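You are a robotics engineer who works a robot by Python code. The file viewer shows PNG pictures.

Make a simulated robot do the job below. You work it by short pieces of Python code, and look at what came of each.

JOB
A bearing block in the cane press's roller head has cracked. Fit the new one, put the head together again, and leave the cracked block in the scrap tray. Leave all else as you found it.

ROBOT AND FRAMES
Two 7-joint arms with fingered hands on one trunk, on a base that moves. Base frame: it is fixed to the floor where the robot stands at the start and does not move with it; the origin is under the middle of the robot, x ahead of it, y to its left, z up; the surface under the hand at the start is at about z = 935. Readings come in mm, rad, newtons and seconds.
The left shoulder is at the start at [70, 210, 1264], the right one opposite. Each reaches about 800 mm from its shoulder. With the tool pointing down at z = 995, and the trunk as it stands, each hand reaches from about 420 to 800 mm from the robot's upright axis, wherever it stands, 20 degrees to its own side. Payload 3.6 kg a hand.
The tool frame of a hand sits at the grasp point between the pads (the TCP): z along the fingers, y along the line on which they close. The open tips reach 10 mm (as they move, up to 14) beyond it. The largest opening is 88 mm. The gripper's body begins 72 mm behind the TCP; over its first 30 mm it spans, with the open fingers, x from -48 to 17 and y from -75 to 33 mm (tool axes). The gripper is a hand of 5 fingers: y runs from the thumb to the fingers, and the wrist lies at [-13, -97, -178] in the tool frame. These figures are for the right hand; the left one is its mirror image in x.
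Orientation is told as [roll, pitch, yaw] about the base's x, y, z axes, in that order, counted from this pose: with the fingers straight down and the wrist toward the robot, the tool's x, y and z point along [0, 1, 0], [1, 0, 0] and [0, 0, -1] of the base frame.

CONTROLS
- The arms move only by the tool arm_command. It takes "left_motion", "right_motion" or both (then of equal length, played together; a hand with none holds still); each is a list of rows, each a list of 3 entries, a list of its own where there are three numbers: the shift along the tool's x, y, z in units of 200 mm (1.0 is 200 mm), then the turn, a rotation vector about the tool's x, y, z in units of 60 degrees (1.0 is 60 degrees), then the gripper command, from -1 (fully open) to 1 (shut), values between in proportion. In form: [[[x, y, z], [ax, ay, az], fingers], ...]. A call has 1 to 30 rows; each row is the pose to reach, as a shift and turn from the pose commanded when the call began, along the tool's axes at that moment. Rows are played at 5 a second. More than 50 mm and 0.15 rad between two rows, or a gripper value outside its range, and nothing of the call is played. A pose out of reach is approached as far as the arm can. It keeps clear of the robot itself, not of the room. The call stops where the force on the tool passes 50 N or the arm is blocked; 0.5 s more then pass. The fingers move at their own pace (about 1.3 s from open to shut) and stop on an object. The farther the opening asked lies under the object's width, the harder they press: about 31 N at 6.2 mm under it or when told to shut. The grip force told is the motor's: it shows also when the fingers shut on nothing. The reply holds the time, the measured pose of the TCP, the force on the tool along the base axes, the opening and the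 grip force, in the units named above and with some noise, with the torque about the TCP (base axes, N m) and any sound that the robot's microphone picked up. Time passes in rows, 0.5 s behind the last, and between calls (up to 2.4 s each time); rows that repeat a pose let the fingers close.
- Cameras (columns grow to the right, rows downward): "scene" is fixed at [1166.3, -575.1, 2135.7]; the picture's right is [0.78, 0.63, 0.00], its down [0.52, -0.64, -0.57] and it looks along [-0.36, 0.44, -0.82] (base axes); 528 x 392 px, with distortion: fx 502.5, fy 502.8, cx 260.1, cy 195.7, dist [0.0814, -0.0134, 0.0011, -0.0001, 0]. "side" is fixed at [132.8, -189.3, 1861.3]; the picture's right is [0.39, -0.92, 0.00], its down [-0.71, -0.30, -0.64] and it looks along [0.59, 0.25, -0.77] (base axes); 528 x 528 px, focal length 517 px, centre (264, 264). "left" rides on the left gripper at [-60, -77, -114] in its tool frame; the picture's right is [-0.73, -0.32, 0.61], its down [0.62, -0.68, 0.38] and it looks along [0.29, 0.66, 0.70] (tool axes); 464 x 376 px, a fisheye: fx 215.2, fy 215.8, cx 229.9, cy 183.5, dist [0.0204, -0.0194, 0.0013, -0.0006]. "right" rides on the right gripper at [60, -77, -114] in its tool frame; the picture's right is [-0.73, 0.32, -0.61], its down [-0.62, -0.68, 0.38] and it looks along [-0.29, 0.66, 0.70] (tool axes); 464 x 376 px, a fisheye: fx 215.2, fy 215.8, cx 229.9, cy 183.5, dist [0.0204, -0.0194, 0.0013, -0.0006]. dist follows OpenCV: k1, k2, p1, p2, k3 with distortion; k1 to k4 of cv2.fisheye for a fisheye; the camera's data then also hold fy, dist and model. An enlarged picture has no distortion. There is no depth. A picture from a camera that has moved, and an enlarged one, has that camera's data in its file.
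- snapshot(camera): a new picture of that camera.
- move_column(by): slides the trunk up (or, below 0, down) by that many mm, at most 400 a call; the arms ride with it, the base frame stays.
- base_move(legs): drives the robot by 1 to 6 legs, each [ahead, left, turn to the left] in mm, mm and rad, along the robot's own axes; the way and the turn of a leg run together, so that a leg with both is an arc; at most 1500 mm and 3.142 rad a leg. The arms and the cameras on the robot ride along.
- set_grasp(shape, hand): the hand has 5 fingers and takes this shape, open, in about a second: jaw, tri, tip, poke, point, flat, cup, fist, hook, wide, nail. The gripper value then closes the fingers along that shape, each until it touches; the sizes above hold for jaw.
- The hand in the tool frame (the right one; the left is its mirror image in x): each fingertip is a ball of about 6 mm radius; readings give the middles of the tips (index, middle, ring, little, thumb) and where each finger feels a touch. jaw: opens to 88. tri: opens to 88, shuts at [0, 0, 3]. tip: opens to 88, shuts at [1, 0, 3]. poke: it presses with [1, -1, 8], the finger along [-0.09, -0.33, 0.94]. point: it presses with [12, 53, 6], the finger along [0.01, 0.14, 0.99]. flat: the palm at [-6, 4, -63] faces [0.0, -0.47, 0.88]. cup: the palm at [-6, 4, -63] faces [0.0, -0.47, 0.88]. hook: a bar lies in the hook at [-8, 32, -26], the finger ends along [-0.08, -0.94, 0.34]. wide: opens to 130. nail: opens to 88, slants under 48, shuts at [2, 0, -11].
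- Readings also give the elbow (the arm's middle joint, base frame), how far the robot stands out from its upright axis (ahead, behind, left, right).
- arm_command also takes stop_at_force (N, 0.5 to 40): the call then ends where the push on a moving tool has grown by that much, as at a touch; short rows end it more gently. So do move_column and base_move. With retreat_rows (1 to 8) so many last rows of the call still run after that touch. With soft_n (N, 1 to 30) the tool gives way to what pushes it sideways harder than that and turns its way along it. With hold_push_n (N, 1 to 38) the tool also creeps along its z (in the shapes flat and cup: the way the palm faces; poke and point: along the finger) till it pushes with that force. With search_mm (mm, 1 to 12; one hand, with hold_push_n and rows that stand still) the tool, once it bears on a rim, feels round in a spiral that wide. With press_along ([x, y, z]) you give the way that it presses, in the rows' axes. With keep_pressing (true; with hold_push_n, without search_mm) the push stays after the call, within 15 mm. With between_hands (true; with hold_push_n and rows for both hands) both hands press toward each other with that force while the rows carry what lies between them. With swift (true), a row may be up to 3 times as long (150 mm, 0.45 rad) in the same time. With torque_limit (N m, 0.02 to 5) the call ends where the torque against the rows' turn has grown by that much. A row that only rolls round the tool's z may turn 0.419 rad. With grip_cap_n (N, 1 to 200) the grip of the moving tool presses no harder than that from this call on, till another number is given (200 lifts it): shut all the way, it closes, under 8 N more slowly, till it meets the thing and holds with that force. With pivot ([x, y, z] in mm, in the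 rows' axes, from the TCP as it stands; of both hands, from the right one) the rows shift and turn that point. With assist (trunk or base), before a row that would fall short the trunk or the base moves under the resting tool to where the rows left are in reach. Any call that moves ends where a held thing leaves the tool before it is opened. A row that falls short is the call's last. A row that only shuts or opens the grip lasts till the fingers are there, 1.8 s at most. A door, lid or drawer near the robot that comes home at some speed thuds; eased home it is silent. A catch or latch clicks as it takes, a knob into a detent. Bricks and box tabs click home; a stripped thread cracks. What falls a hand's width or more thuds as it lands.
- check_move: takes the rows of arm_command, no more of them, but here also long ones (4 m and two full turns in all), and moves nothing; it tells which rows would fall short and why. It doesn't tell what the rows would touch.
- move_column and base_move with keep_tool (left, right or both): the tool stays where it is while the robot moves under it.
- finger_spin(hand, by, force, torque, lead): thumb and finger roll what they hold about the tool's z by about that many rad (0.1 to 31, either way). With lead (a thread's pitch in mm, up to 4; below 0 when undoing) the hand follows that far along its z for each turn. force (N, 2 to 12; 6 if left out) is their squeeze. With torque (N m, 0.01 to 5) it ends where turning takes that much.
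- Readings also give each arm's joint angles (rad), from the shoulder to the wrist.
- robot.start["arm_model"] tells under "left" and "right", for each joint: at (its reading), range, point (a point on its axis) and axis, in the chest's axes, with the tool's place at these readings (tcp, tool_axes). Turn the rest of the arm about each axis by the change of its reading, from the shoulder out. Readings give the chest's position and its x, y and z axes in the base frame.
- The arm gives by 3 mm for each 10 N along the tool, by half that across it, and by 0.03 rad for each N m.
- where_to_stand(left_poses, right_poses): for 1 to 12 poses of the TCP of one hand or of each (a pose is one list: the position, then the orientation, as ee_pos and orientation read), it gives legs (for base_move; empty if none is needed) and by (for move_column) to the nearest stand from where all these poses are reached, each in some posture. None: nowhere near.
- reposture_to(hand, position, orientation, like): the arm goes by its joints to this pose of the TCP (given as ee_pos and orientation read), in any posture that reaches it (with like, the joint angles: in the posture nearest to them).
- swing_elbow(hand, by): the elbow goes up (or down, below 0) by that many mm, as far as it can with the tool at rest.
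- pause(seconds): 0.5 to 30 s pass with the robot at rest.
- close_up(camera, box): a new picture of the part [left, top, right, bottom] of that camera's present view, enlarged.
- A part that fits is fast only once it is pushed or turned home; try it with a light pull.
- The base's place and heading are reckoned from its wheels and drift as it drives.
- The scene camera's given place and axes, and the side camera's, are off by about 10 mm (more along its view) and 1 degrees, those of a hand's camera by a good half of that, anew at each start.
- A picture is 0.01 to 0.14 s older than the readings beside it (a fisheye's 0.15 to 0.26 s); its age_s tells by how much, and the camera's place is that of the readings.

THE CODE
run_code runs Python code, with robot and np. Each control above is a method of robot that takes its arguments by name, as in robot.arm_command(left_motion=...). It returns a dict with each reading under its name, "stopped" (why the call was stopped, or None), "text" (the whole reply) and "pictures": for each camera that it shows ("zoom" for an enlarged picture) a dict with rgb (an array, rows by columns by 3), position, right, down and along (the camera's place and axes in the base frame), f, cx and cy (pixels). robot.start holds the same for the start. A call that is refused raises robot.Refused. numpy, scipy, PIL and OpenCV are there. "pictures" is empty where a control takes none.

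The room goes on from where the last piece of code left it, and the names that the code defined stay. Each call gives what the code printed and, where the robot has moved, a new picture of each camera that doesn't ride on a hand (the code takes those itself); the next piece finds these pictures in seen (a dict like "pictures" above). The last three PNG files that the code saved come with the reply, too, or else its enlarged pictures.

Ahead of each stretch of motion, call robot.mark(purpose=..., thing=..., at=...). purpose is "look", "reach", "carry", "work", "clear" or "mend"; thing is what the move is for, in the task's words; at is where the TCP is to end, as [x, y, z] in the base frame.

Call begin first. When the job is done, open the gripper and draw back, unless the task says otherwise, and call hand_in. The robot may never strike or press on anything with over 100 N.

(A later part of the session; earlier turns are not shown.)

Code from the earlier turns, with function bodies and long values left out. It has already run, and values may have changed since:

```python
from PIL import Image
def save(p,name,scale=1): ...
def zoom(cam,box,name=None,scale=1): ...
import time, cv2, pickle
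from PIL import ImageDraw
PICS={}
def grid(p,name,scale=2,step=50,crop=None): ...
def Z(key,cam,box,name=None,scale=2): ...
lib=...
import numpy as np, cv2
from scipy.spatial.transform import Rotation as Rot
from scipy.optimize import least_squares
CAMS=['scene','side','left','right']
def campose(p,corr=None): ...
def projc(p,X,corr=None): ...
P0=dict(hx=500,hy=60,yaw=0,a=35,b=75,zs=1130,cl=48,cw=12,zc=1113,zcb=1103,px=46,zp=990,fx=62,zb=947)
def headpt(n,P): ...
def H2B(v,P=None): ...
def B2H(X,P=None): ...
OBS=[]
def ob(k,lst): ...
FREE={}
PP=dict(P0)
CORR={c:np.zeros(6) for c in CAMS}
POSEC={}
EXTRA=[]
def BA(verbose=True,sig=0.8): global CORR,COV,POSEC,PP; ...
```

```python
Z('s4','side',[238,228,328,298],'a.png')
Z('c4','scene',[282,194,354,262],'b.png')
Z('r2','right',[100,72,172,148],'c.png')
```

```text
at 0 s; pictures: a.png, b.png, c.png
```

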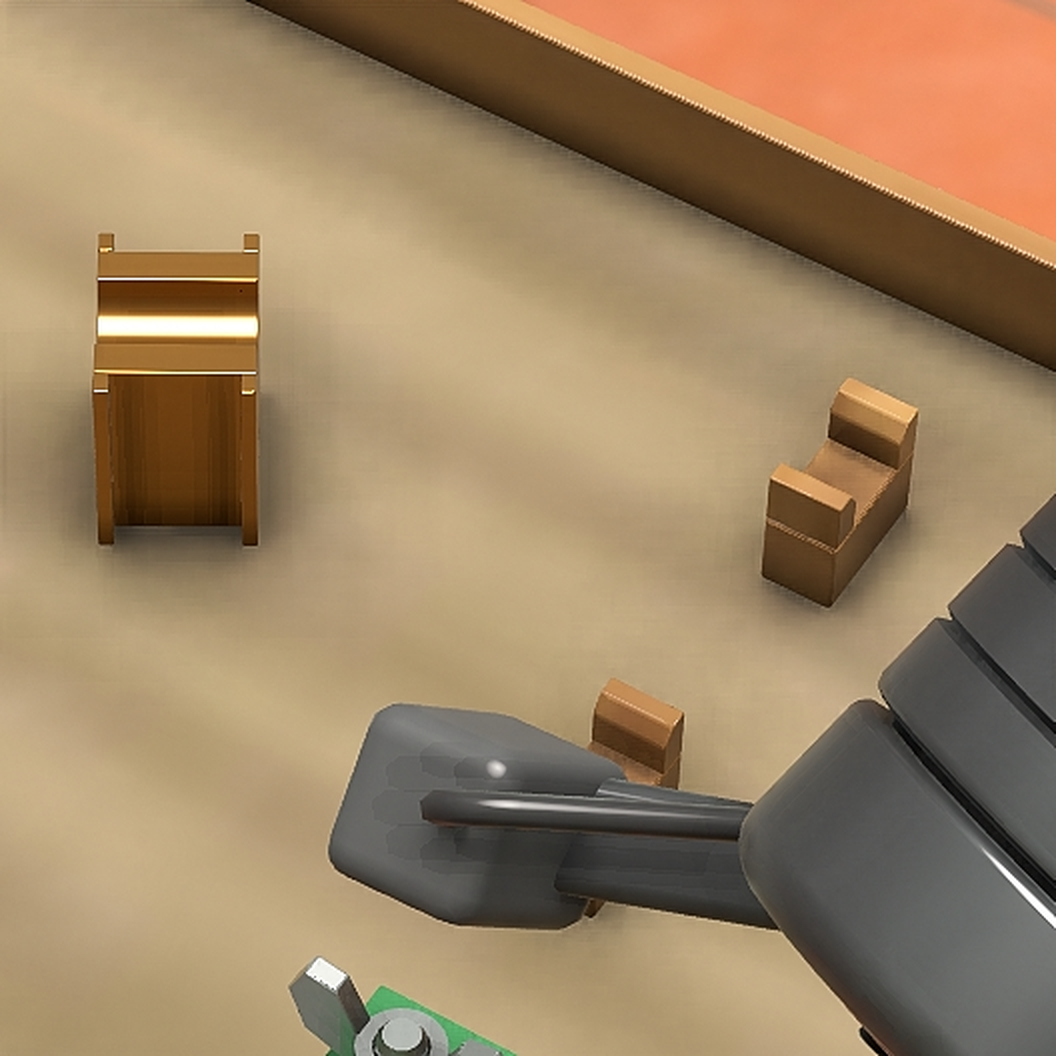

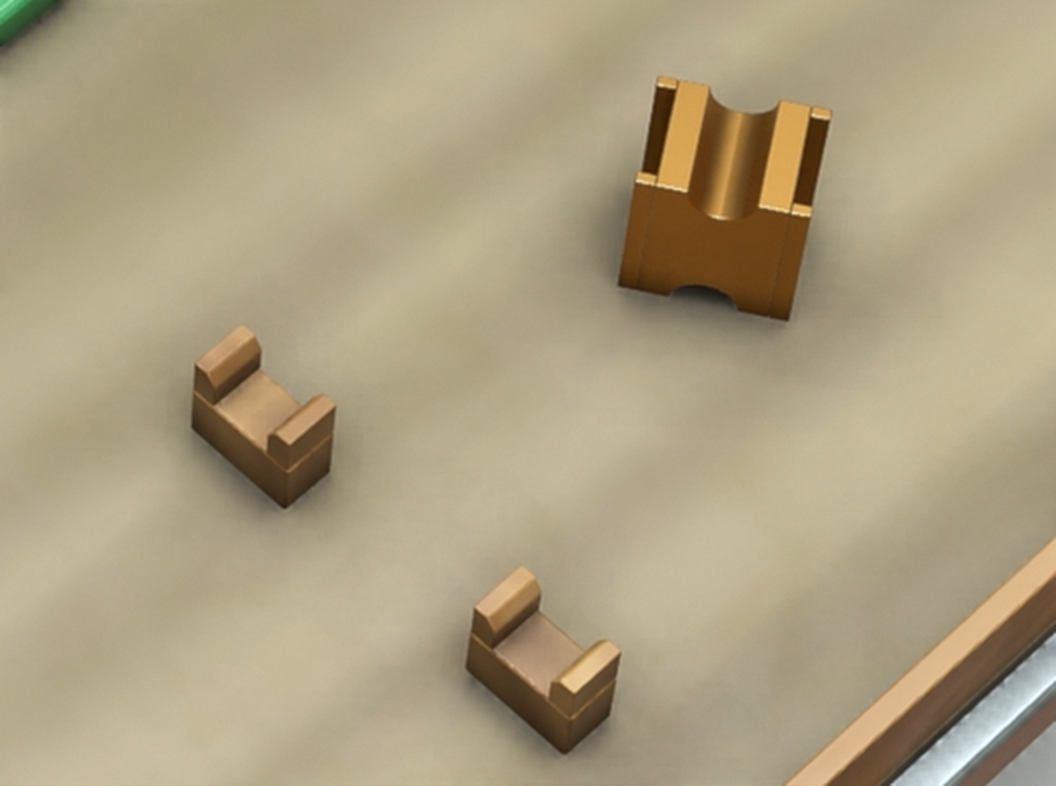

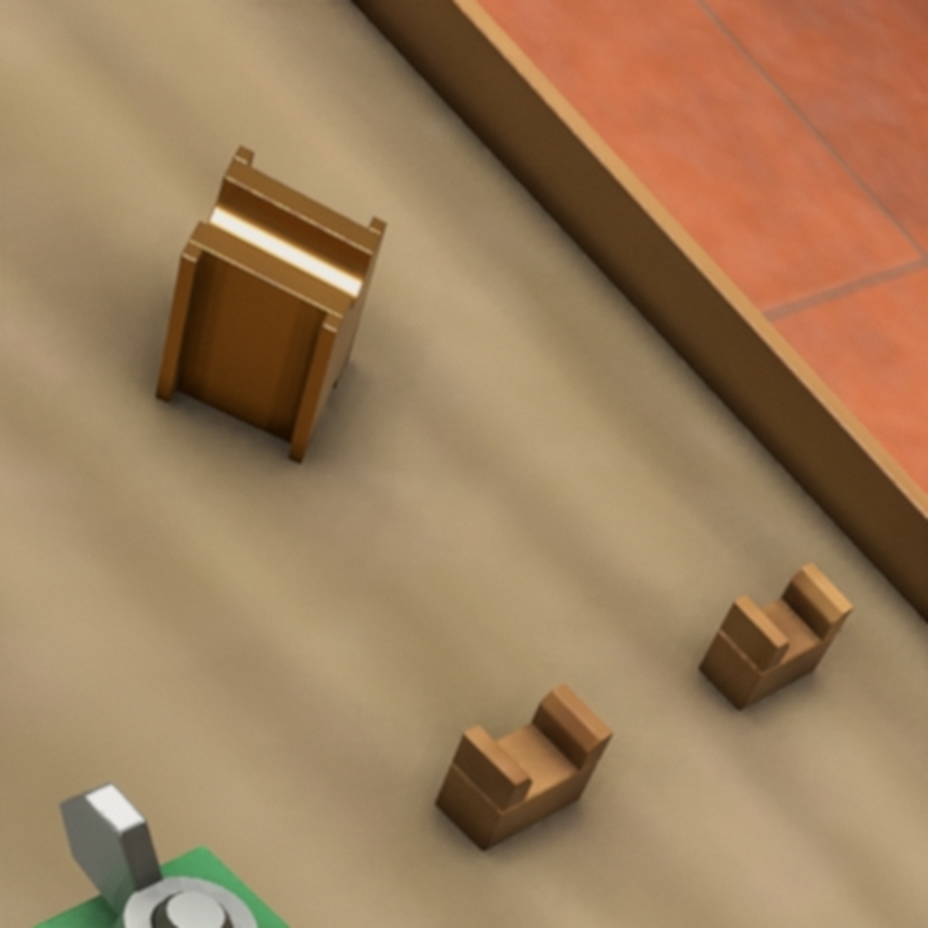

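```python
PP.update(dict(pw=12.5,zt=935,nx=800,ny=180,nyaw=0.5,bl=20,bw=16,bh=42,r1x=770,r1y=60,r2x=850,r2y=50,ryaw=-0.15,rl=18,rw=8,rh=28,rf=16))
def rz(a,v): 
    c,s=np.cos(a),np.sin(a); return np.array([c*v[0]-s*v[1],s*v[0]+c*v[1],v[2]])
def headpt(n,P):
    t=n[0]
    if t=='B': return np.array([P['nx'],P['ny'],P['zt']])+rz(P['nyaw'],(n[1]*P['bl'],n[2]*P['bw'],n[3]*P['bh']))
    if t=='R': return np.array([P['r%dx'%n[1]],P['r%dy'%n[1]],P['zt']])+rz(P['ryaw'],(n[2]*P['rl'],n[3]*P['rw'],[0,P['rh'],P['rf']][n[4]]))
    if t=='S': v=(n[1]*P['a'],n[2]*P['b'],P['zs'])
    elif t=='C': v=(n[2]*P['cl'],n[1]*P['b']+n[3]*P['cw'],P['zc'])
    elif t=='CB': v=(n[2]*P['cl'],n[1]*P['b']+n[3]*P['cw'],P['zcb'])
    elif t=='SH': v=(n[2]*P['px'],n[1]*P['b']+n[3]*P['pw'],P['zp'])
    elif t=='F': v=(n[2]*P['fx'],n[1]*P['b']+n[3]*P['pw'],P['zb'])
    return H2B(v,P)
ob('s4',[(('B',-1,1,1),93,392),(('B',-1,-1,1),256,394),(('B',1,1,1),98,234),(('B',1,-1,1),261,234),(('B',-1,1,0),98,544),(('B',-1,-1,0),258,545),
 (('R',2,-1,1,0),762,575),(('R',2,-1,-1,0),831,607),(('R',2,1,-1,0),909,508),(('R',2,-1,1,1),770,479),(('R',2,1,-1,1),918,408),(('R',2,1,1,1),849,377)])
ob('c4',[(('B',-1,-1,1),636,183),(('B',1,-1,1),811,216),(('B',-1,1,1),657,76),(('B',1,1,1),832,110),(('B',-1,-1,0),618,286),(('B',1,-1,0),789,321),
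 (('R',1,-1,-1,0),191,426),(('R',1,1,-1,0),285,508),(('R',1,1,1,0),331,472),(('R',1,-1,-1,1),195,364),(('R',1,1,1,1),336,405),(('R',1,1,-1,2),287,472),
 (('R',2,-1,-1,0),466,668),(('R',2,1,-1,0),566,755),(('R',2,1,1,0),612,716),(('R',2,-1,-1,1),473,606),(('R',2,1,1,1),621,650),(('R',2,1,-1,2),570,718)])
ob('r2',[(('B',-1,1,1),181,256),(('B',-1,-1,1),335,331),(('B',1,1,1),240,146),(('B',1,-1,1),386,223),(('B',-1,1,0),156,396),(('B',-1,-1,0),301,463),
 (('R',1,-1,1,0),436,803),(('R',1,-1,-1,0),484,850),(('R',1,1,-1,0),579,799),(('R',1,1,-1,1),612,735),(('R',2,-1,1,0),699,668),(('R',2,-1,-1,0),741,710),(('R',2,1,-1,1),852,608)])
ob('l1',[(('R',1,-1,1,0),698,336),(('R',1,-1,-1,0),774,281),(('R',2,-1,1,0),489,137),(('R',2,-1,-1,0),557,85)])
EXTRA=[lambda P,C,F:(P['zt']-935)/3]
np.set_printoptions(suppress=True,precision=2,linewidth=160,legacy='1.25')
BA()
def resid(k):
    p=PICS[k]
    for kk,n,u,v in OBS:
        if kk==k:
            X=FREE[n] if isinstance(n,str) else headpt(n,PP)
            print(n,np.round(2*(projc(p,X,cc(p))[0]-[u,v]),1))
def cc(p):
    c=CORR[p['cam']]
    if p['cam'] in('left','right'): c=c+POSEC.get(p.get('pose',p['cam']+'0'),np.zeros(6))
    return c
resid('s3'); resid('c3')
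```

```text
{'hx': (595.8, 3.0), 'hy': (93.1, 2.6), 'yaw': (-0.1581, 0.004), 'a': (30.2, 0.2), 'b': (75.6, 0.4), 'zs': (1123.4, 2.2), 'cl': (45.1, 0.3), 'cw': (12.8, 0.1), 'zc': (1108.7, 2.2), 'zcb': (1097.6, 2.2), 'px': (42.7, 0.4), 'zp': (989.3, 2.5), 'fx': (60.1, 0.5), 'zb': (953.7, 2.6), 'pw': (11.2, 0.1), 'zt': (937.1, 2.6), 'nx': (847.7, 3.6), 'ny': (160.5, 3.0), 'nyaw': (0.4, 0.0), 'bl': (21.0, 0.2), 'bw': (15.9, 0.1), 'bh': (45.6, 0.3), 'r1x': (792.7, 3.3), 'r1y': (46.6, 2.8), 'r2x': (882.3, 3.6), 'r2y': (32.5, 3.0), 'ryaw': (-0.2, 0.0), 'rl': (15.6, 0.1), 'rw': (7.8, 0.1), 'rh': (29.2, 0.3), 'rf': (17.3, 0.6)}
scene [ 7.8  4.2 -2.8] [ 0.87 -0.14  1.17]
side [-4.9  2.5 -6.1] [ 0.28 -0.57 -0.57]
left [-1.1 -0.9  1.6] [-0.04  0.07  0.08]
right [-1.6  4.2  4.2] [ 0.18 -0.16  0.31]
s1 0.57 1.1 | s2 0.45 0.9 | s3 0.62 1.1 | c1 0.52 1.0 | c2 0.64 1.2 | c3 0.29 0.8 | l1 0.48 0.9 | l2 0.58 1.2 | r1 0.57 1.3 | s4 0.48 1.2 | c4 0.54 1.1 | r2 0.45 1.1 | 
('F', 1, -1, 1) [ 1.  -1.9]
('F', 1, -1, -1) [-2.  1.]
('SH', 1, -1, 1) [ 0.6 -0.3]
('SH', 1, -1, -1) [0.  1.4]
('F', -1, -1, 1) [ 0.6 -1.6]
('F', -1, -1, -1) [-0.1  0.7]
('SH', -1, -1, 1) [ 0.1 -2.3]
('SH', -1, -1, -1) [-1.9 -0.1]
('F', -1, 1, -1) [0.2 0.6]
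('F', -1, 1, 1) [-0.3 -0.2]
('SH', -1, 1, -1) [-0.6  0.9]
('SH', -1, 1, 1) [0.2 0.1]
('F', 1, 1, -1) [0.3 1.6]
('F', 1, 1, 1) [-0.2 -0.3]
('SH', 1, 1, -1) [ 0.8 -0.1]
('SH', 1, 1, 1) [-0.6  0.1]
at 0 s; pictures: none, as the robot has not moved
```

```python
def ray(k,u,v,s=2):
    p=PICS[k] if isinstance(k,str) else k
    c,R=campose(p,cc(p)); d=R@np.array([(u/s-p['cx'])/p['f'],(v/s-p['cy'])/p['f'],1]); return c,d/np.linalg.norm(d)
def hray(k,u,v,s=2):
    c,d=ray(k,u,v,s); ch=B2H(c); return ch,B2H(c+d)-ch
def onH(k,u,v,ax,val,s=2):
    c,d=hray(k,u,v,s); i='xyz'.index(ax); return c+d*(val-c[i])/d[i]
def onZ(k,u,v,z,s=2):
    c,d=ray(k,u,v,s); return c+d*(z-c[2])/d[2]
def tri(*l,H=True):
    A=np.zeros((3,3)); b=np.zeros(3); rs=[]
    for k,u,v in l:
        c,d=ray(k,u,v); M=np.eye(3)-np.outer(d,d); A+=M; b+=M@c; rs.append((c,M))
    X=np.linalg.solve(A,b); e=[round(np.linalg.norm(M@(X-c)),2) for c,M in rs]
    return (B2H(X) if H else X),e
b=PP['b']
print('wing top outer', tri(('s2',273,447),('c2',295,110),('r1',213,338)))
print('nut hub top ctr plane',onH('s2',371,551,'y',-b), 'edges',onH('s2',316,553,'z',1120),onH('s2',428,553,'z',1120))
print('hub bottom',onH('s2',308,600,'z',PP['zc']),onH('s2',365,652,'z',PP['zc']))
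for nm,u,v in [('wing a',243,483),('wing b',258,466),('wing c',288,484),('wing d',263,523),('wing e',300,556),('w f',433,567),('w g',467,583),('w h',484,617),('w i',458,639),('w j',414,590)]:
    print(nm,onH('s2',u,v,'x',-PP['a']-2))
print('wing thick',onH('s2',273,447,'z',1130),onH('s2',258,466,'z',1130))
print('top block flange corner R outer near',tri(('s2',517,754),('c2',218,477),('r1',483,640)))
print('top block flange corner R outer far',tri(('s2',681,531),('c2',383,625),('r1',725,487)))
print('top block L inner near',tri(('s1',408,711),('c1',317,440)), tri(('s1',586,513),('c1',485,573)))
print('L flange levels', [onH('s1',u,v,'x',-21) for u,v in [(408,711),(421,785),(452,962),(463,1023)]])
print('slot top corners',onH('s2',503,626,'y',-b-PP['pw']),onH('s2',646,445,'y',-b-PP['pw']))
print('slot top corners L',onH('s1',386,582,'y',b-PP['pw']),onH('s1',540,416,'y',b-PP['pw']))
print('shaft end up',tri(('s3',896,460),('c3',147,398)),'low',tri(('s3',887,559),('c3',168,508)))
print('hub faces',onH('s2',821,722,'x',12),onH('s2',722,897,'x',-8))
print('tooth',tri(('s2',629,884),('r1',567,758)),tri(('s2',546,843),('r1',494,717)))
print('spring',onH('s1',484,550,'z',1077),onH('s1',410,612,'z',1077))
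```

```text
wing top outer (array([ -29.86,  -60.68, 1131.51]), [0.24, 0.34, 0.33])
nut hub top ctr plane [ -30.45  -75.63 1120.34] edges [ -34.35  -69.74 1120.  ] [ -26.55  -81.82 1120.  ]
hub bottom [ -34.99  -68.59 1108.67] [ -37.52  -79.16 1108.67]
wing a [ -32.21  -57.04 1123.04]
wing b [ -32.21  -59.6  1129.1 ]
wing c [ -32.21  -64.23 1128.76]
wing d [ -32.21  -59.91 1116.02]
wing e [ -32.21  -65.6  1112.98]
w f [ -32.21  -86.41 1128.05]
w g [ -32.21  -91.56 1128.7 ]
w h [ -32.21  -94.09 1122.88]
w i [ -32.21  -90.07 1114.14]
w j [ -32.21  -83.4  1120.07]
wing thick [ -29.25  -59.94 1130.  ] [ -32.69  -59.96 1130.  ]
top block flange corner R outer near (array([ -20.89,  -91.48, 1071.17]), [0.2, 0.19, 0.24])
top block flange corner R outer far (array([  20.94,  -91.44, 1071.18]), [0.1, 0.14, 0.12])
top block L inner near (array([ -20.81,   60.  , 1071.19]), [0.27, 0.27]) (array([  20.81,   59.84, 1071.5 ]), [0.08, 0.08])
L flange levels [array([ -21.  ,   60.02, 1071.72]), array([ -21.  ,   60.04, 1053.33]), array([ -21.  ,   60.08, 1007.07]), array([-21.  ,  60.03, 990.4 ])]
slot top corners [ -16.73  -86.84 1093.66] [  18.74  -86.84 1091.6 ]
slot top corners L [ -16.59   64.41 1094.24] [  18.91   64.41 1093.45]
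shaft end up (array([  -0.06, -120.5 , 1054.42]), [0.46, 0.46]) low (array([  -0.09, -119.26, 1006.2 ]), [0.19, 0.19])
hub faces [  12.   -119.77 1059.19] [  -8.   -116.82 1038.52]
tooth (array([ -23.24, -111.1 , 1058.89]), [0.02, 0.02]) (array([ -26.74, -100.4 , 1064.58]), [0.27, 0.27])
spring [   4.55   65.4  1077.  ] [  -9.89   67.58 1077.  ]
at 0 s; pictures: none, as the robot has not moved
```

```python
S0=robot.start['pictures']
def undist(p,u,v):
    if p.get('model')=='fisheye':
        K=np.array([[p['f'],0,p['cx']],[0,p['fy'],p['cy']],[0,0,1]]); q=cv2.fisheye.undistortPoints(np.array([[[u,v]]],float),K,np.array(p['dist']))[0,0]
    elif 'dist' in p:
        K=np.array([[p['f'],0,p['cx']],[0,p['fy'],p['cy']],[0,0,1]]); q=cv2.undistortPoints(np.array([[[u,v]]],float),K,np.array(p['dist']))[0,0]
    else: q=np.array([(u-p['cx'])/p['f'],(v-p['cy'])/p['f']])
    return q
def ray(k,u,v,s=2):
    p=PICS[k] if isinstance(k,str) else k
    c,R=campose(p,cc(p)); d=R@np.array([*undist(p,u/s,v/s),1]); return c,d/np.linalg.norm(d)
for c in ['scene','side']: PICS[c]=dict(S0[c],cam=c)
def t1(a,b): return tri(('scene',2*a[0],2*a[1]),('side',2*b[0],2*b[1]),H=False)
print('board top near',t1((326,34),(7,214)),'top far',t1((451,109),(161,104)))
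print('board bottom near',t1((287,123),(103,331)),'far',t1((394,201),(221,214)))
zt=PP['zt']
for n,(u,v) in dict(tab_nearR=(86,261),tab_farL=(458,163),edge=(200,180),edgefar=(260,352),edgefar2=(207,390),r3=(255,267),r4=(279,291)).items(): print(n,onZ('scene',2*u,2*v,zt))
for u,v in [(186,345),(225,309),(250,337),(210,374)]: print('tray',onZ('scene',2*u,2*v,zt+28))
zoom('side',[124,184,144,204],'a.png',1)
zoom('side',[160,110,180,130][:0]+[94,212,114,232],'b.png',1)
zoom('scene',[210,172,234,202],'c.png',1)
```

```text
board top near (array([ 554.6 ,  513.92, 1203.26]), [0.84, 0.84]) top far (array([ 976.67,  446.38, 1202.46]), [1.95, 1.95])
board bottom near (array([531.78, 365.25, 940.97]), [1.09, 1.09]) far (array([954.84, 304.58, 932.93]), [4.56, 4.56])
tab_nearR [ 400.69 -362.47  937.09]
tab_farL [1037.32  545.05  937.09]
edge [459.86  23.91 937.09]
edgefar [ 918.83 -272.09  937.09]
edgefar2 [ 875.77 -412.98  937.09]
r3 [ 770.39 -103.43  937.09]
r4 [ 861.72 -119.5   937.09]
tray [ 776.98 -372.03  965.09]
tray [ 792.28 -249.02  965.09]
tray [ 884.41 -265.87  965.09]
tray [ 865.34 -387.06  965.09]
at 0 s; pictures: a.png, b.png, c.png
```

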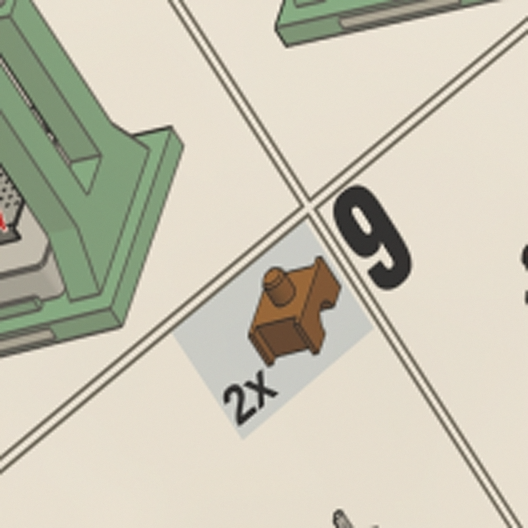

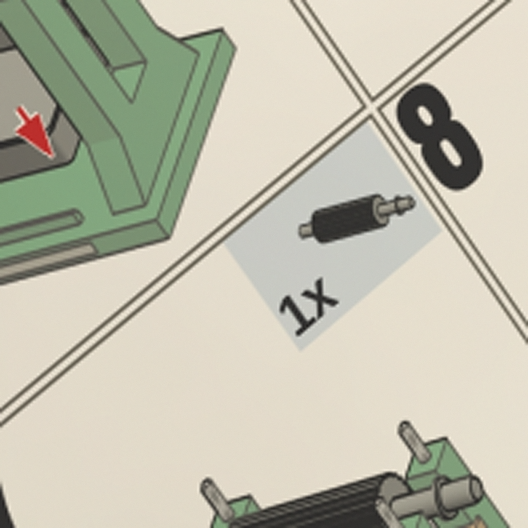

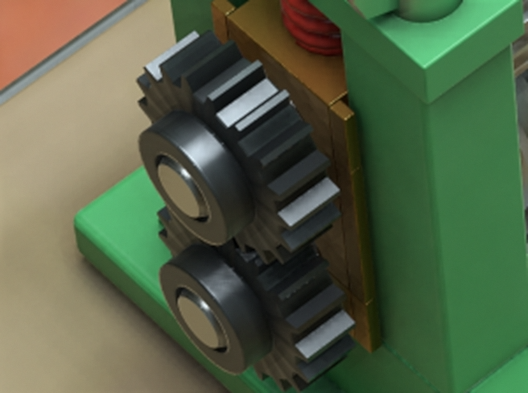

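```python
R0=np.array([[0,1,0],[1,0,0],[0,0,-1]],float).T
def Rof(rpy): return Rot.from_euler('xyz',rpy).as_matrix()@R0
def rpyof(R): return Rot.from_matrix(R@R0.T).as_euler('xyz')
def RY(deg): return Rof([0,0,np.radians(deg)])
LAST=robot.start
def meas(h,r=None):
    r=r or LAST; return np.array(r[h+'_ee_pos'],float),Rof(r[h+'_orientation'])
CMD={h:meas(h) for h in('left','right')}; GR={'left':-1.,'right':-1.}
def torows(h,poses):
    p0,Ra=CMD[h]
    return [[list(map(float,Ra.T@(np.array(p)-p0)/200)),list(map(float,Rot.from_matrix(Ra.T@R).as_rotvec()/np.radians(60))),float(g)] for p,R,g in poses]
def chk(h,poses):
    r=robot.check_move(**{h+'_motion':torows(h,poses)}); return r['text']
AM=robot.start['arm_model']
def FK(h,q,chest=None):
    m=AM[h]; R=np.eye(3); t=np.zeros(3); pts=[]; axs=[]
    for i in range(7):
        a=np.array(m['axis'][i]); a=a/np.linalg.norm(a); p=np.array(m['point'][i])
        pts.append(R@p+t); axs.append(R@a)
        Ri=Rot.from_rotvec(a*(q[i]-m['at'][i])).as_matrix()
        t=R@(p-Ri@p)+t; R=R@Ri
    Rc=np.array(LAST['chest axes']).T; pc=np.array(LAST['chest position']) if chest is None else np.array(chest)
    return pc+Rc@(R@np.array(m['tcp'])+t),Rc@R@np.array(m['tool_axes']).T,[pc+Rc@p for p in pts],[Rc@a for a in axs]
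def IK(h,p,R,q0,chest=None,it=60):
    rg=np.array(AM[h]['range']); lo=rg[:,0]+.05; hi=rg[:,1]-.05; q=np.clip(np.array(q0,float),lo,hi)
    for _ in range(it):
        pp,RR,pts,axs=FK(h,q,chest)
        e=np.concatenate([(p-pp)/200,Rot.from_matrix(R@RR.T).as_rotvec()])
        if np.linalg.norm(e)<1e-3: break
        J=np.array([np.concatenate([np.cross(a,pp-c)/200,a]) for a,c in zip(axs,pts)]).T
        w=np.clip(np.minimum(q-lo,hi-q)/.5,.02,1)
        g=np.where((q-lo)<(hi-q),1,-1)
        dq=J.T@np.linalg.solve(J@J.T+1e-3*np.eye(6),e); w=np.where(dq*g>0,1,w)
        Jw=J*w; dq=w*(Jw.T@np.linalg.solve(Jw@Jw.T+1e-3*np.eye(6),e))
        dq*=min(1,.3/max(abs(dq).max(),1e-9)); q=np.clip(q+dq,lo,hi)
    return q,np.linalg.norm(e)
for h in('left','right'): print(FK(h,LAST[h+'_joint angles'])[0],meas(h)[0])
NUT={n:H2B([sx*PP['a'],sy*PP['b'],1116]) for n,(sx,sy) in dict(NR=(-1,-1),FR=(1,-1),NL=(-1,1),FL=(1,1)).items()}
print(NUT)
hy=np.degrees(PP['yaw'])
for h,n in [('right','NR'),('right','FR'),('right','NL'),('left','NL'),('left','FL')]:
    for sg in(1,-1):
        ys=[hy+sg*k*15 for k in range(0,14)]
        print(h,n,sg,chk(h,[(NUT[n],RY(y),0) for y in ys])[:420])
```

```text
[ 435.11  293.18 1218.41] [ 438.6  295.1 1216. ]
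[ 553.67 -116.3  1261.34] [ 556.4 -115.1 1259.5]
{'NR': array([ 554.05,   23.21, 1116.  ]), 'FR': array([ 613.73,   13.7 , 1116.  ]), 'NL': array([ 577.86,  172.58, 1116.  ]), 'FL': array([ 637.54,  163.06, 1116.  ])}
right NR 1 right hand would fall short: row 11, 12, 13, 14 (row 11: joint 5, 6 at its end (1 is at the shoulder); short by 2.0 mm and 0.279 rad; no clear posture reaches the last pose from here; it does with the base 200.0 mm ahead and 0.0 to the left; it does with the tool turned by [0.052, -0.524, 0.0] rad about the base axes; with assist the robot looks for a place from which the rows are in reach)
right fingertips at the la
right NR -1 right hand would fall short: row 5, 6, 7, 8, 9, 10, 11, 12, 13, 14 (row 5: the arm would meet the robot's body; short by 0.0 mm and 0.07 rad; no clear posture reaches the last pose from here; it does with the base 100.0 mm ahead and 0.0 to the left; it does with the tool turned by [-0.209, -0.471, 0.0] rad about the base axes; with assist the robot looks for a place from which the rows are in reach)
right fingertips 
right FR 1 right hand would fall short: row 9, 10, 11, 12, 13, 14 (row 9: joint 6 at its end (1 is at the shoulder); short by 0.0 mm and 0.105 rad; no clear posture reaches the last pose from here; it does with the base 300.0 mm ahead and 0.0 to the left; with assist the robot looks for a place from which the rows are in reach)
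right fingertips at the last pose, as now bent (base frame): [[565.0, 3.0, 1115.0], [562.0, 17.0, 111
right FR -1 right hand would fall short: row 5, 6, 7, 8, 9, 10, 11, 12, 13, 14 (row 5: joint 3, 6 at its end (1 is at the shoulder); short by 2.0 mm and 0.14 rad; no clear posture reaches the last pose from here; it does with the base 200.0 mm ahead and 0.0 to the left; with assist the robot looks for a place from which the rows are in reach)
right fingertips at the last pose, as now bent (base frame): [[566.0, 29.0, 1115.0], [5
right NL 1 right hand would fall short: row 9, 10, 11, 12, 13, 14 (row 9: joint 2 at its end (1 is at the shoulder); short by 2.0 mm and 0.279 rad; no clear posture reaches the last pose from here; it does with the base 300.0 mm ahead and 0.0 to the left; with assist the robot looks for a place from which the rows are in reach)
right fingertips at the last pose, as now bent (base frame): [[529.0, 162.0, 1115.0], [526.0, 176.0, 
right NL -1 right hand would fall short: row 2, 3, 4, 5, 6, 7, 8, 9, 10, 11, 12, 13, 14 (row 2: joint 2, 6 at its end (1 is at the shoulder); short by 1.0 mm and 0.087 rad; no clear posture reaches the last pose from here; it does with the base 200.0 mm ahead and 0.0 to the left; with assist the robot looks for a place from which the rows are in reach)
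right fingertips at the last pose, as now bent (base frame): [[530.0, 188.0, 
left NL 1 left hand would fall short: row 5, 6, 7, 8, 9, 10, 11, 12, 13, 14 (row 5: joint 1, 2, 6 at its end (1 is at the shoulder); short by 1.0 mm and 0.279 rad; no clear posture reaches the last pose from here; it does with the base 200.0 mm ahead and 0.0 to the left; it does with the tool turned by [0.052, -0.524, 0.0] rad about the base axes; with assist the robot looks for a place from which the rows are in reach)
left f
left NL -1 left hand would fall short: row 7, 8, 9, 10, 11, 12, 13, 14 (row 7: joint 1, 2 at its end (1 is at the shoulder); short by 2.0 mm and 0.07 rad; no clear posture reaches the last pose from here; it does with the base 300.0 mm ahead and 0.0 to the left; it does with the tool turned by [-0.209, -0.471, 0.0] rad about the base axes; with assist the robot looks for a place from which the rows are in reach)
left fingertips
left FL 1 left hand would fall short: row 3, 4, 5, 6, 7, 8, 9, 10, 11, 12, 13, 14 (row 3: joint 1, 2 at its end (1 is at the shoulder); short by 2.0 mm and 0.279 rad; no clear posture reaches the last pose from here; it does with the base 300.0 mm ahead and 0.0 to the left; with assist the robot looks for a place from which the rows are in reach)
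left fingertips at the last pose, as now bent (base frame): [[586.0, 162.0, 1115.
left FL -1 left hand would fall short: row 5, 6, 7, 8, 9, 10, 11, 12, 13, 14 (row 5: joint 1, 2 at its end (1 is at the shoulder); short by 1.0 mm and 0.262 rad; no clear posture reaches the last pose from here; it does with the base 300.0 mm ahead and 0.0 to the left; with assist the robot looks for a place from which the rows are in reach)
left fingertips at the last pose, as now bent (base frame): [[593.0, 187.0, 1115.0], [5
at 0 s; pictures: scene, side
```

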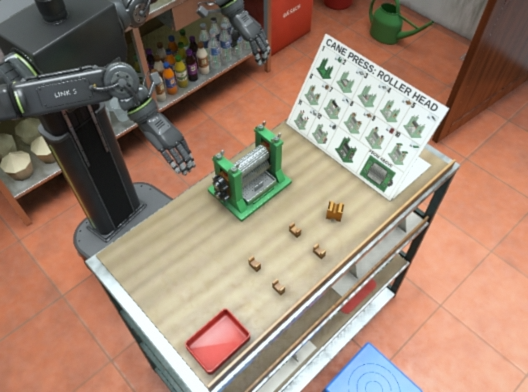

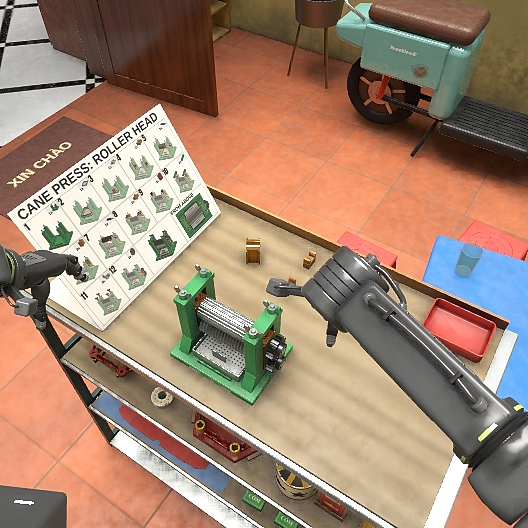

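```python
Z('cb','scene',[60,160,200,290],'a.png',1)
Z('ch','scene',[120,85,210,185],'b.png',2)
Z('ch2','scene',[205,0,295,80],'c.png',2)
for c in['left','right']:
    r=robot.snapshot(camera=c); PICS[c+'0']=dict(r['pictures'][c],cam=c)
for z in (200,250,300):
    print(z,[onZ('left0',u,v,z).round(0) for u,v in[(800,600),(810,578),(900,500),(822,668)]],[onZ('right0',u,v,z).round(0) for u,v in[(45,585),(150,650),(163,700)]])
```

```text
200 [array([187., 195., 200.]), array([217., 149., 200.]), array([ 207., -140.,  200.]), array([ -4., 222., 200.])] [array([201., 168., 200.]), array([ 237., -132.,  200.]), array([ 131., -213.,  200.])]
250 [array([195., 197., 250.]), array([224., 153., 250.]), array([ 214., -124.,  250.]), array([ 12., 223., 250.])] [array([213., 158., 250.]), array([ 247., -129.,  250.]), array([ 146., -207.,  250.])]
300 [array([203., 199., 300.]), array([230., 157., 300.]), array([ 221., -107.,  300.]), array([ 28., 223., 300.])] [array([225., 148., 300.]), array([ 258., -126.,  300.]), array([ 161., -200.,  300.])]
at 0 s; pictures: a.png, b.png, c.png
```

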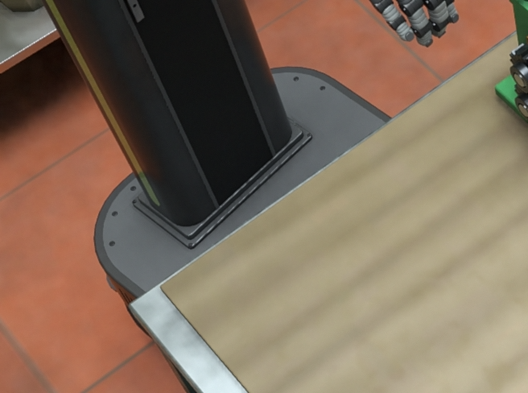

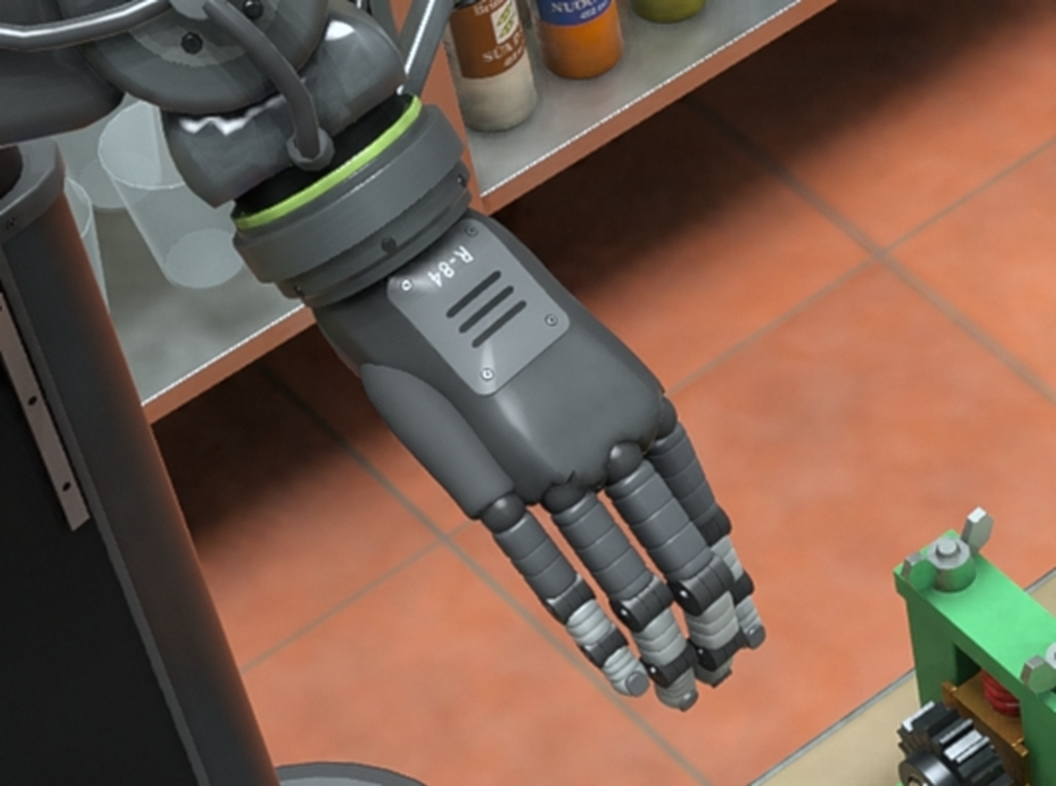

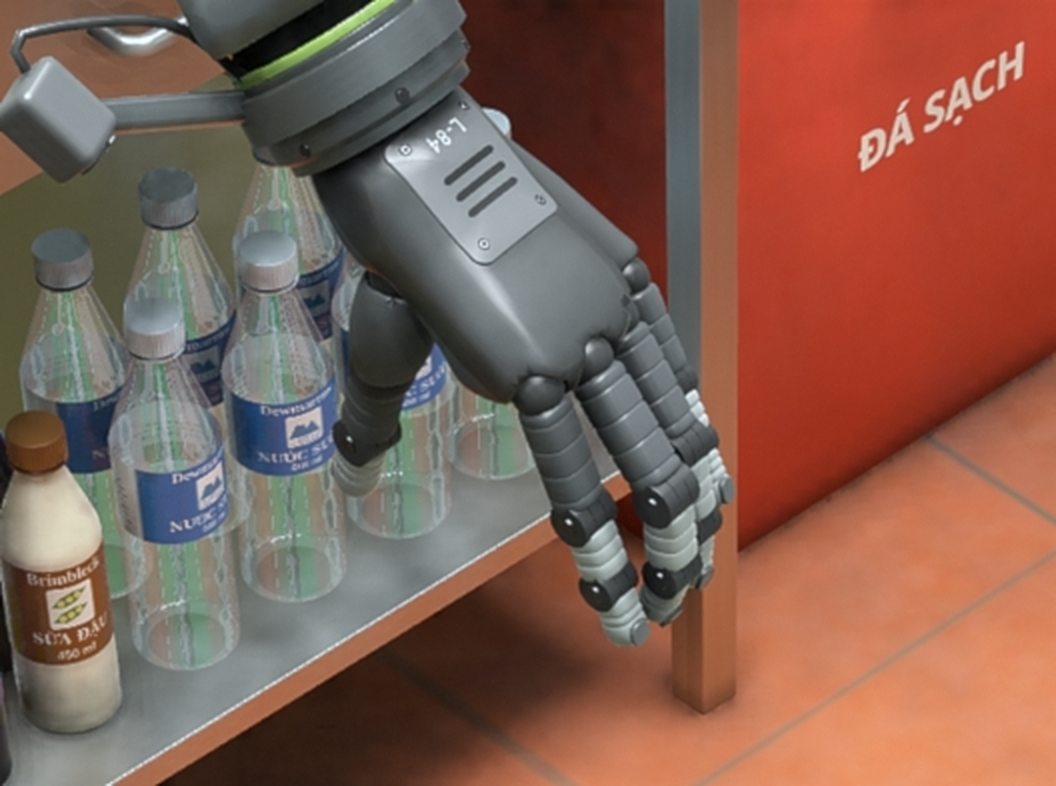

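```python
def RH(yawdeg,tilt=0,roll=0):
    # yaw about z in head frame, then tilt about head y (fingers forward for tilt>0), roll about head x
    return Rot.from_euler('z',PP['yaw']).as_matrix()@Rot.from_euler('x',np.radians(roll)).as_matrix()@Rot.from_euler('y',-np.radians(tilt)).as_matrix()@RY(yawdeg)
def toStand(p,R,st):
    x,y,th,dz=st; Rz=Rot.from_euler('z',-th).as_matrix()
    return Rz@(np.array(p)-[x,y,dz]),Rz@R
rng=np.random.default_rng(0)
def margin(h,q):
    rg=np.array(AM[h]['range']); return np.minimum(q-rg[:,0],rg[:,1]-q).min()
def best(h,p,R,st,n=8,q0=None):
    p,R=toStand(p,R,st); out=None
    for i in range(n):
        qi=np.array(AM['right']['at'] if q0 is None else q0)+(rng.normal(0,.7,7) if i else 0)
        if h=='left' and q0 is None and i%2==0: qi=np.array(AM['left']['at'])+rng.normal(0,.5,7)*(i>0)
        q,e=IK(h,p,R,qi,it=40)
        if e<5e-3:
            el=FK(h,q)[2][3]
            if abs(el[1])<170 and el[0]<200: continue
            m=margin(h,q)
            if out is None or m>out[0]: out=(m,q,el)
    return out
b=PP['b']
NB=np.array([PP['nx'],PP['ny'],975])
KP={
 'R nut NR -50':('right',NUT['NR'],RH(-50)),'R nut FR -50':('right',NUT['FR'],RH(-50)),
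 'R nut NR 130':('right',NUT['NR'],RH(130)),'R nut FR 130':('right',NUT['FR'],RH(130)),
 'L nut NL 50':('left',NUT['NL'],RH(50)),'L nut FL 50':('left',NUT['FL'],RH(50)),
 'L nut NL -130':('left',NUT['NL'],RH(-130)),'L nut FL -130':('left',NUT['FL'],RH(-130)),
 'R cap':('right',H2B([0,-b,1150]),RH(90)),'L cap':('left',H2B([0,b,1150]),RH(-90)),
 'R roller':('right',H2B([0,0,1052]),RH(0)),'R roller up':('right',H2B([0,0,1160]),RH(0)),'R rest':('right',[782,-28,962],RH(0)),
 'R crack':('right',H2B([0,b,1040]),RH(90,70)),'R crack up':('right',H2B([0,b,1150]),RH(90,70)),
 'L crack':('left',H2B([0,b,1040]),RH(90,60)),
 'R tray':('right',[830,-318,975],RH(0,20)),'L new':('left',NB,RY(25-90)),
 'R park':('right',H2B([0,-190,942]),RH(90)),'L park':('left',H2B([0,160,942]),RH(-90)),
}
t=time.time()
for st in [(140,-20,-.158,0),(140,-20,-.158,120),(150,50,-.158,60),(150,50,-.158,130)]:
    print(st,{k:(lambda o: None if o is None else round(o[0],2))(best(h,p,R,st,5)) for k,(h,p,R) in KP.items()},time.time()-t)
```

```text
(140, -20, -0.158, 0) {'R nut NR -50': None, 'R nut FR -50': None, 'R nut NR 130': 0.31, 'R nut FR 130': 0.17, 'L nut NL 50': 0.08, 'L nut FL 50': 0.12, 'L nut NL -130': 0.09, 'L nut FL -130': None, 'R cap': 0.65, 'L cap': 0.3, 'R roller': 0.09, 'R roller up': 0.14, 'R rest': 0.28, 'R crack': 0.08, 'R crack up': 0.07, 'L crack': None, 'R tray': 0.77, 'L new': 0.38, 'R park': 0.66, 'L park': 0.33} 1.4802289009094238
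(140, -20, -0.158, 120) {'R nut NR -50': None, 'R nut FR -50': None, 'R nut NR 130': 0.47, 'R nut FR 130': 0.28, 'L nut NL 50': 0.1, 'L nut FL 50': 0.1, 'L nut NL -130': 0.2, 'L nut FL -130': 0.11, 'R cap': 0.65, 'L cap': 0.28, 'R roller': 0.09, 'R roller up': 0.1, 'R rest': None, 'R crack': 0.13, 'R crack up': 0.1, 'L crack': 0.11, 'R tray': 0.72, 'L new': None, 'R park': 0.71, 'L park': 0.46} 2.954953670501709
(150, 50, -0.158, 60) {'R nut NR -50': 0.13, 'R nut FR -50': 0.13, 'R nut NR 130': 0.38, 'R nut FR 130': 0.28, 'L nut NL 50': 0.07, 'L nut FL 50': 0.09, 'L nut NL -130': 0.2, 'L nut FL -130': 0.11, 'R cap': 0.64, 'L cap': 0.33, 'R roller': 0.23, 'R roller up': 0.23, 'R rest': 0.46, 'R crack': 0.06, 'R crack up': 0.16, 'L crack': 0.11, 'R tray': 0.95, 'L new': 0.51, 'R park': 0.72, 'L park': 0.46} 4.132713556289673
(150, 50, -0.158, 130) {'R nut NR -50': 0.09, 'R nut FR -50': 0.13, 'R nut NR 130': 0.46, 'R nut FR 130': 0.31, 'L nut NL 50': 0.06, 'L nut FL 50': 0.1, 'L nut NL -130': 0.26, 'L nut FL -130': 0.19, 'R cap': 0.64, 'L cap': 0.34, 'R roller': 0.2, 'R roller up': 0.25, 'R rest': 0.37, 'R crack': 0.08, 'R crack up': 0.12, 'L crack': 0.07, 'R tray': 0.61, 'L new': None, 'R park': 0.53, 'L park': 0.61} 5.308358192443848
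at 0 s; pictures: none, as the robot has not moved
```

```python
from scipy.optimize import minimize
def optm(h,p,R,st,n=6):
    p,R=toStand(p,R,st); rg=np.array(AM[h]['range']); out=None
    for i in range(n):
        qi=np.array(AM['right' if i%2 else h]['at'])+(rng.normal(0,.7,7) if i>1 else 0)
        q,e=IK(h,p,R,qi,it=30)
        def f(q):
            pp,RR,pts,axs=FK(h,q); m=np.minimum(q-rg[:,0],rg[:,1]-q); el=pts[3]
            return np.concatenate([(p-pp)/2,Rot.from_matrix(R@RR.T).as_rotvec()*100,np.exp(-m/.15)*1.0,[max(0,1-np.hypot(max(el[0]-80,0)/130,el[1]/230))*5]])
        s=least_squares(f,q,max_nfev=30); q=s.x
        if np.abs(s.fun[:6]).max()<.5:
            m=np.minimum(q-rg[:,0],rg[:,1]-q)
            if s.fun[-1]<.3 and (out is None or m.min()>out[0]): out=(round(m.min(),2),int(m.argmin())+1,q.round(2),FK(h,q)[2][3].round(0))
    return out
t=time.time()
for st in [(150,50,-.158,-60),(150,50,-.158,60),(150,120,-.158,60),(100,50,-.158,0)]:
    print(st)
    for k,(h,p,R) in {'crack70':('right',H2B([0,b,1040]),RH(90,70)),'crack90':('right',H2B([0,b,1040]),RH(90,90)),'up70':('right',H2B([0,b,1150]),RH(90,70)),'back45':('right',H2B([0,b,1040]),RH(90,-45)),'Lglass':('left',H2B([0,b,1040]),RH(90,50)),'Lpron':('left',H2B([0,b,1040]),RH(-90,70)),'Lback':('left',H2B([0,b,1040]),RH(-90,-40))}.items():
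        print('  ',k,optm(h,p,R,st))
print(time.time()-t)
```

```text
(150, 50, -0.158, -60)
   crack70 (0.15, 6, array([ 1.89, -0.19, -2.08,  1.99,  0.21, -1.26,  0.81]), array([ 356., -129., 1344.]))
   crack90 (0.37, 2, array([ 0.46, -0.03, -1.24,  1.94,  2.48,  0.93,  2.49]), array([ 213., -173.,  995.]))
   up70 (0.29, 2, array([ 2.23, -0.11, -1.94,  2.04,  0.51, -1.1 ,  0.78]), array([ 315., -150., 1441.]))
   back45 (0.03, 6, array([ 1.55, -0.23, -1.76,  0.66,  2.69, -1.39, -0.58]), array([ 362., -114., 1252.]))
   Lglass (-0.03, 3, array([ 2.39,  0.04, -2.6 ,  2.46,  1.23, -1.39, -2.22]), array([ 297.,  207., 1473.]))
   Lpron (-0.02, 4, array([-0.63,  1.78,  0.12,  2.54, -0.61, -0.45,  0.64]), array([ 134.,  509., 1303.]))
   Lback (-0.04, 6, array([-1.18,  2.45,  0.79,  1.41,  2.88, -1.46, -1.09]), array([ 308.,  390., 1341.]))
(150, 50, -0.158, 60)
   crack70 (0.34, 6, array([ 0.79,  0.06, -1.6 ,  1.79, -0.41, -1.08, -0.04]), array([ 288., -201., 1048.]))
   crack90 (0.46, 2, array([ 0.6 ,  0.06, -1.58,  1.66, -0.95, -0.94, -0.02]), array([ 245., -200., 1011.]))
   up70 (0.14, 6, array([ 1.85, -0.18, -2.09,  1.98,  0.18, -1.27,  0.8 ]), array([ 360., -130., 1332.]))
   back45 None
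   Lglass None
   Lpron (0.23, 4, array([ 1.06,  1.34, -1.9 ,  2.28, -1.07, -0.49,  0.77]), array([ 150.,  502., 1209.]))
   Lback (0.04, 6, array([ 1.61,  0.67, -2.2 ,  1.26,  2.72, -1.38, -1.18]), array([ 325.,  382., 1257.]))
(150, 120, -0.158, 60)
   crack70 (0.29, 6, array([ 1.05,  0.25, -1.83,  1.97, -0.37, -1.13,  0.23]), array([ 330., -261., 1107.]))
   crack90 (0.46, 6, array([ 0.67,  0.28, -1.62,  1.84, -0.94, -0.95,  0.05]), array([ 257., -268., 1027.]))
   up70 (0.15, 6, array([ 1.96, -0.04, -2.23,  2.17,  0.08, -1.26,  0.94]), array([ 360., -176., 1363.]))
   back45 (0.09, 6, array([ 1.45, -0.15, -2.19,  0.66, -0.13,  1.32,  2.22]), array([ 365., -141., 1213.]))
   Lglass None
   Lpron (0.22, 4, array([ 1.18,  1.08, -2.02,  2.29, -0.78, -0.71,  0.54]), array([ 220.,  468., 1189.]))
   Lback (0.09, 6, array([ 1.53,  0.55, -2.06,  1.23,  2.68, -1.32, -1.05]), array([ 344.,  349., 1241.]))
(100, 50, -0.158, 0)
   crack70 (0.31, 6, array([ 1.25,  0.01, -1.78,  1.76, -0.12, -1.11,  0.23]), array([ 359., -186., 1162.]))
   crack90 (0.27, 6, array([ 1.09,  0.  , -1.82,  1.68, -0.59, -1.14,  0.19]), array([ 339., -184., 1118.]))
   up70 (0.32, 6, array([ 1.88, -0.07, -1.95,  1.88,  0.28, -1.09,  0.6 ]), array([ 363., -162., 1347.]))
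   back45 None
   Lglass None
   Lpron (0.24, 4, array([ 1.2 ,  1.37, -1.77,  2.27, -0.66, -0.32,  0.54]), array([ 152.,  504., 1227.]))
   Lback None
15.294569492340088
at 0 s; pictures: none, as the robot has not moved
```

```python
def projany(p,X):
    c,R=campose(p,cc(p)); q=(np.atleast_2d(X)-c)@R
    if p.get('model')=='fisheye':
        r=np.hypot(q[:,0],q[:,1]); th=np.arctan2(r,q[:,2]); k=p['dist']; td=th*(1+k[0]*th**2+k[1]*th**4+k[2]*th**6+k[3]*th**8)
        return np.stack([p['f']*td*q[:,0]/r+p['cx'],p['fy']*td*q[:,1]/r+p['cy']],1)
    if 'dist' in p:
        K=np.array([[p['f'],0,p['cx']],[0,p['fy'],p['cy']],[0,0,1]]); return cv2.projectPoints(q,np.zeros(3),np.zeros(3),K,np.array(p['dist']))[0][:,0]
    return np.stack([p['f']*q[:,0]/q[:,2]+p['cx'],p['f']*q[:,1]/q[:,2]+p['cy']],1)
def overlay(p,name,lines=(),pts=(),s=2):
    p=PICS[p] if isinstance(p,str) else p
    im=Image.fromarray(np.asarray(p['rgb']).astype(np.uint8)); im=im.resize((int(im.width*s),int(im.height*s)),Image.LANCZOS); d=ImageDraw.Draw(im)
    for L in lines:
        col='cyan'
        if isinstance(L,tuple): L,col=L
        uv=projany(p,np.array(L))*s; d.line([tuple(x) for x in uv],fill=col,width=1)
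    for X in pts:
        u,v=projany(p,X)[0]*s; d.line([u-5,v,u+5,v],fill='magenta'); d.line([u,v-5,u,v+5],fill='magenta')
    im.save(name)
L=[H2B([[-125,y,z] for y in np.linspace(-480,480,20)]) for z in (937,700,500,300,100,0)]+[H2B([[-125,y,z] for z in np.linspace(0,937,8)]) for y in(-480,480)]
overlay('side','a.png',L)
for st in [(135,45,-.158,70)]:
    print({k:(lambda o: None if o is None else o[:2])(optm(h,p,R,st,4)) for k,(h,p,R) in KP.items()})
```

```text
{'R nut NR -50': (0.1, 2), 'R nut FR -50': (0.12, 2), 'R nut NR 130': (0.4, 6), 'R nut FR 130': (0.26, 6), 'L nut NL 50': (0.08, 3), 'L nut FL 50': (0.12, 3), 'L nut NL -130': (0.21, 6), 'L nut FL -130': (0.12, 6), 'R cap': (0.68, 6), 'L cap': (0.44, 6), 'R roller': (0.22, 2), 'R roller up': (0.26, 2), 'R rest': (0.38, 2), 'R crack': (0.28, 6), 'R crack up': (0.17, 6), 'L crack': None, 'R tray': (0.73, 3), 'L new': None, 'R park': (0.72, 3), 'L park': (0.59, 5)}
at 0 s; pictures: a.png
```

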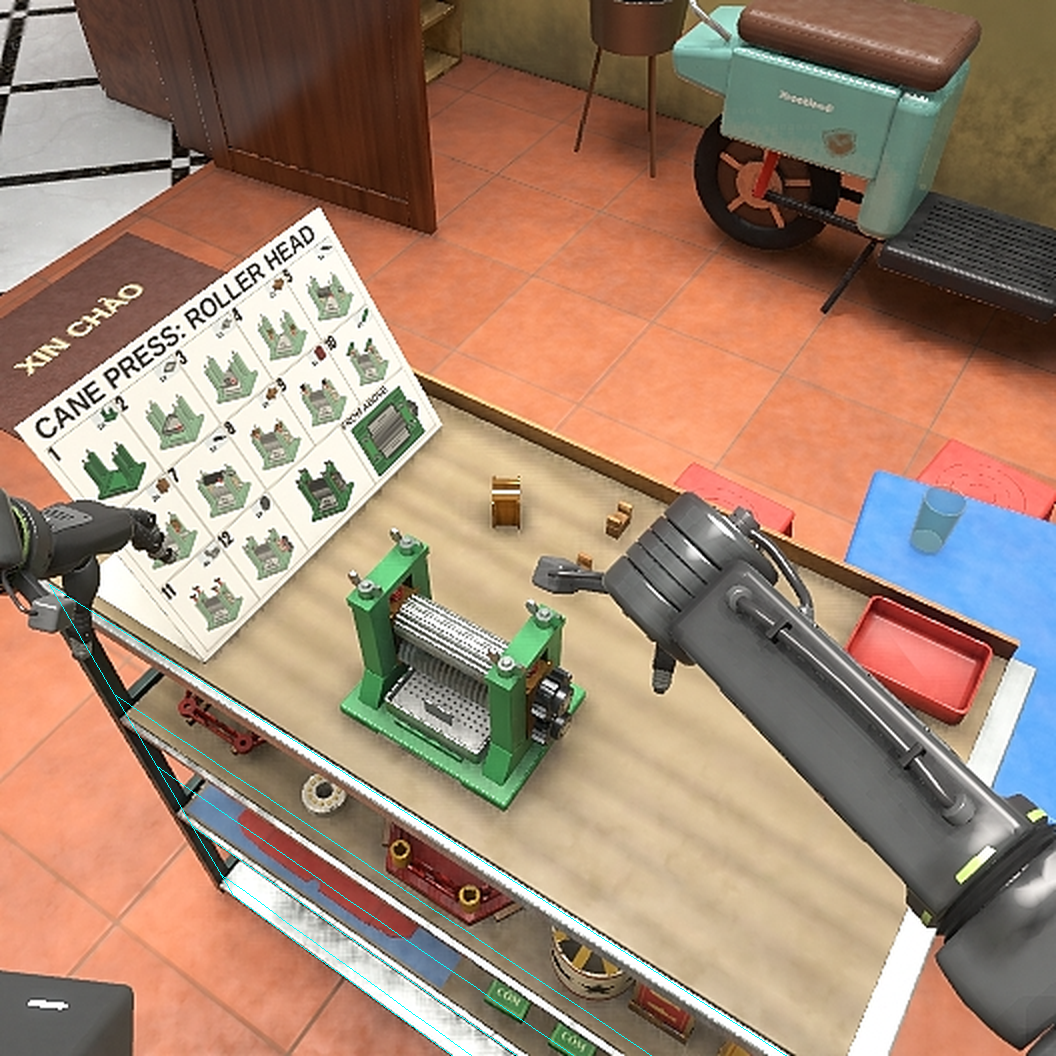

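```python
def upd(r,show=True):
    global LAST
    LAST=dict(LAST); LAST.update({k:v for k,v in r.items() if k!='pictures'})
    if show: print(r['text'])
    return r
robot.mark(purpose='reach',thing='wing nuts of the roller head',at=[670,-155,1330])
r=upd(robot.move_column(by=70),False); print(r['stopped'])
r=upd(robot.base_move(legs=[[135,52,-0.159]]),False); print(r['stopped'])
r=upd(robot.set_grasp(shape='tri',hand='right'))
```

```text
None
None
t: 3.9
left_ee_pos: [614.7, 260.3, 1286.5]
left_orientation: [-0.001, 0.002, -0.161]
left_force: [-0.2, -0.3, 0.2]
left_ft_torque: [-0.01, -0.01, -0.01]
left_finger_gap: 88.0
left_gripper_force: 0.0
left_shape: jaw
left_fingertips: [[-5.2, 49.1, 2.1], [9.1, 50.3, 2.9], [23.7, 49.6, 0.5], [35.9, 48.3, -16.1], [-0.1, -49.5, 0.2]]
left_joint angles: [-0.019, 2.065, 0.274, 2.236, 1.623, -0.988, 0.881]
left_elbow: [311.1, 496.2, 1486.9]
right_ee_pos: [666.9, -161.2, 1329.5]
right_orientation: [-0.002, 0.003, -0.161]
right_force: [0.4, 0.0, -0.4]
right_ft_torque: [0.01, 0.0, -0.04]
right_finger_gap: 86.5
right_gripper_force: 0.0
right_shape: tri
right_fingertips: [[7.1, 49.0, 1.5], [-7.2, 50.1, 2.3], [-21.1, -5.8, -43.0], [-31.7, -7.4, -47.6], [-0.3, -50.0, 0.9]]
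right_joint angles: [2.299, 0.593, -1.977, 1.728, 1.583, -1.206, 1.117]
right_elbow: [351.0, -359.7, 1505.3]
trunk travel left (down, up): [-870.0, 70.0]
robot x, y, heading: [133.7, 44.3, -0.163]
stands out: [621.0, 267.0, 556.0, 432.0]
chest position: [137.5, 41.3, 1333.4]
chest axes: [[0.987, -0.1605, -0.0025], [0.1604, 0.987, -0.0007], [0.0026, 0.0003, 1.0]]
at 4 s; pictures: scene, side
```

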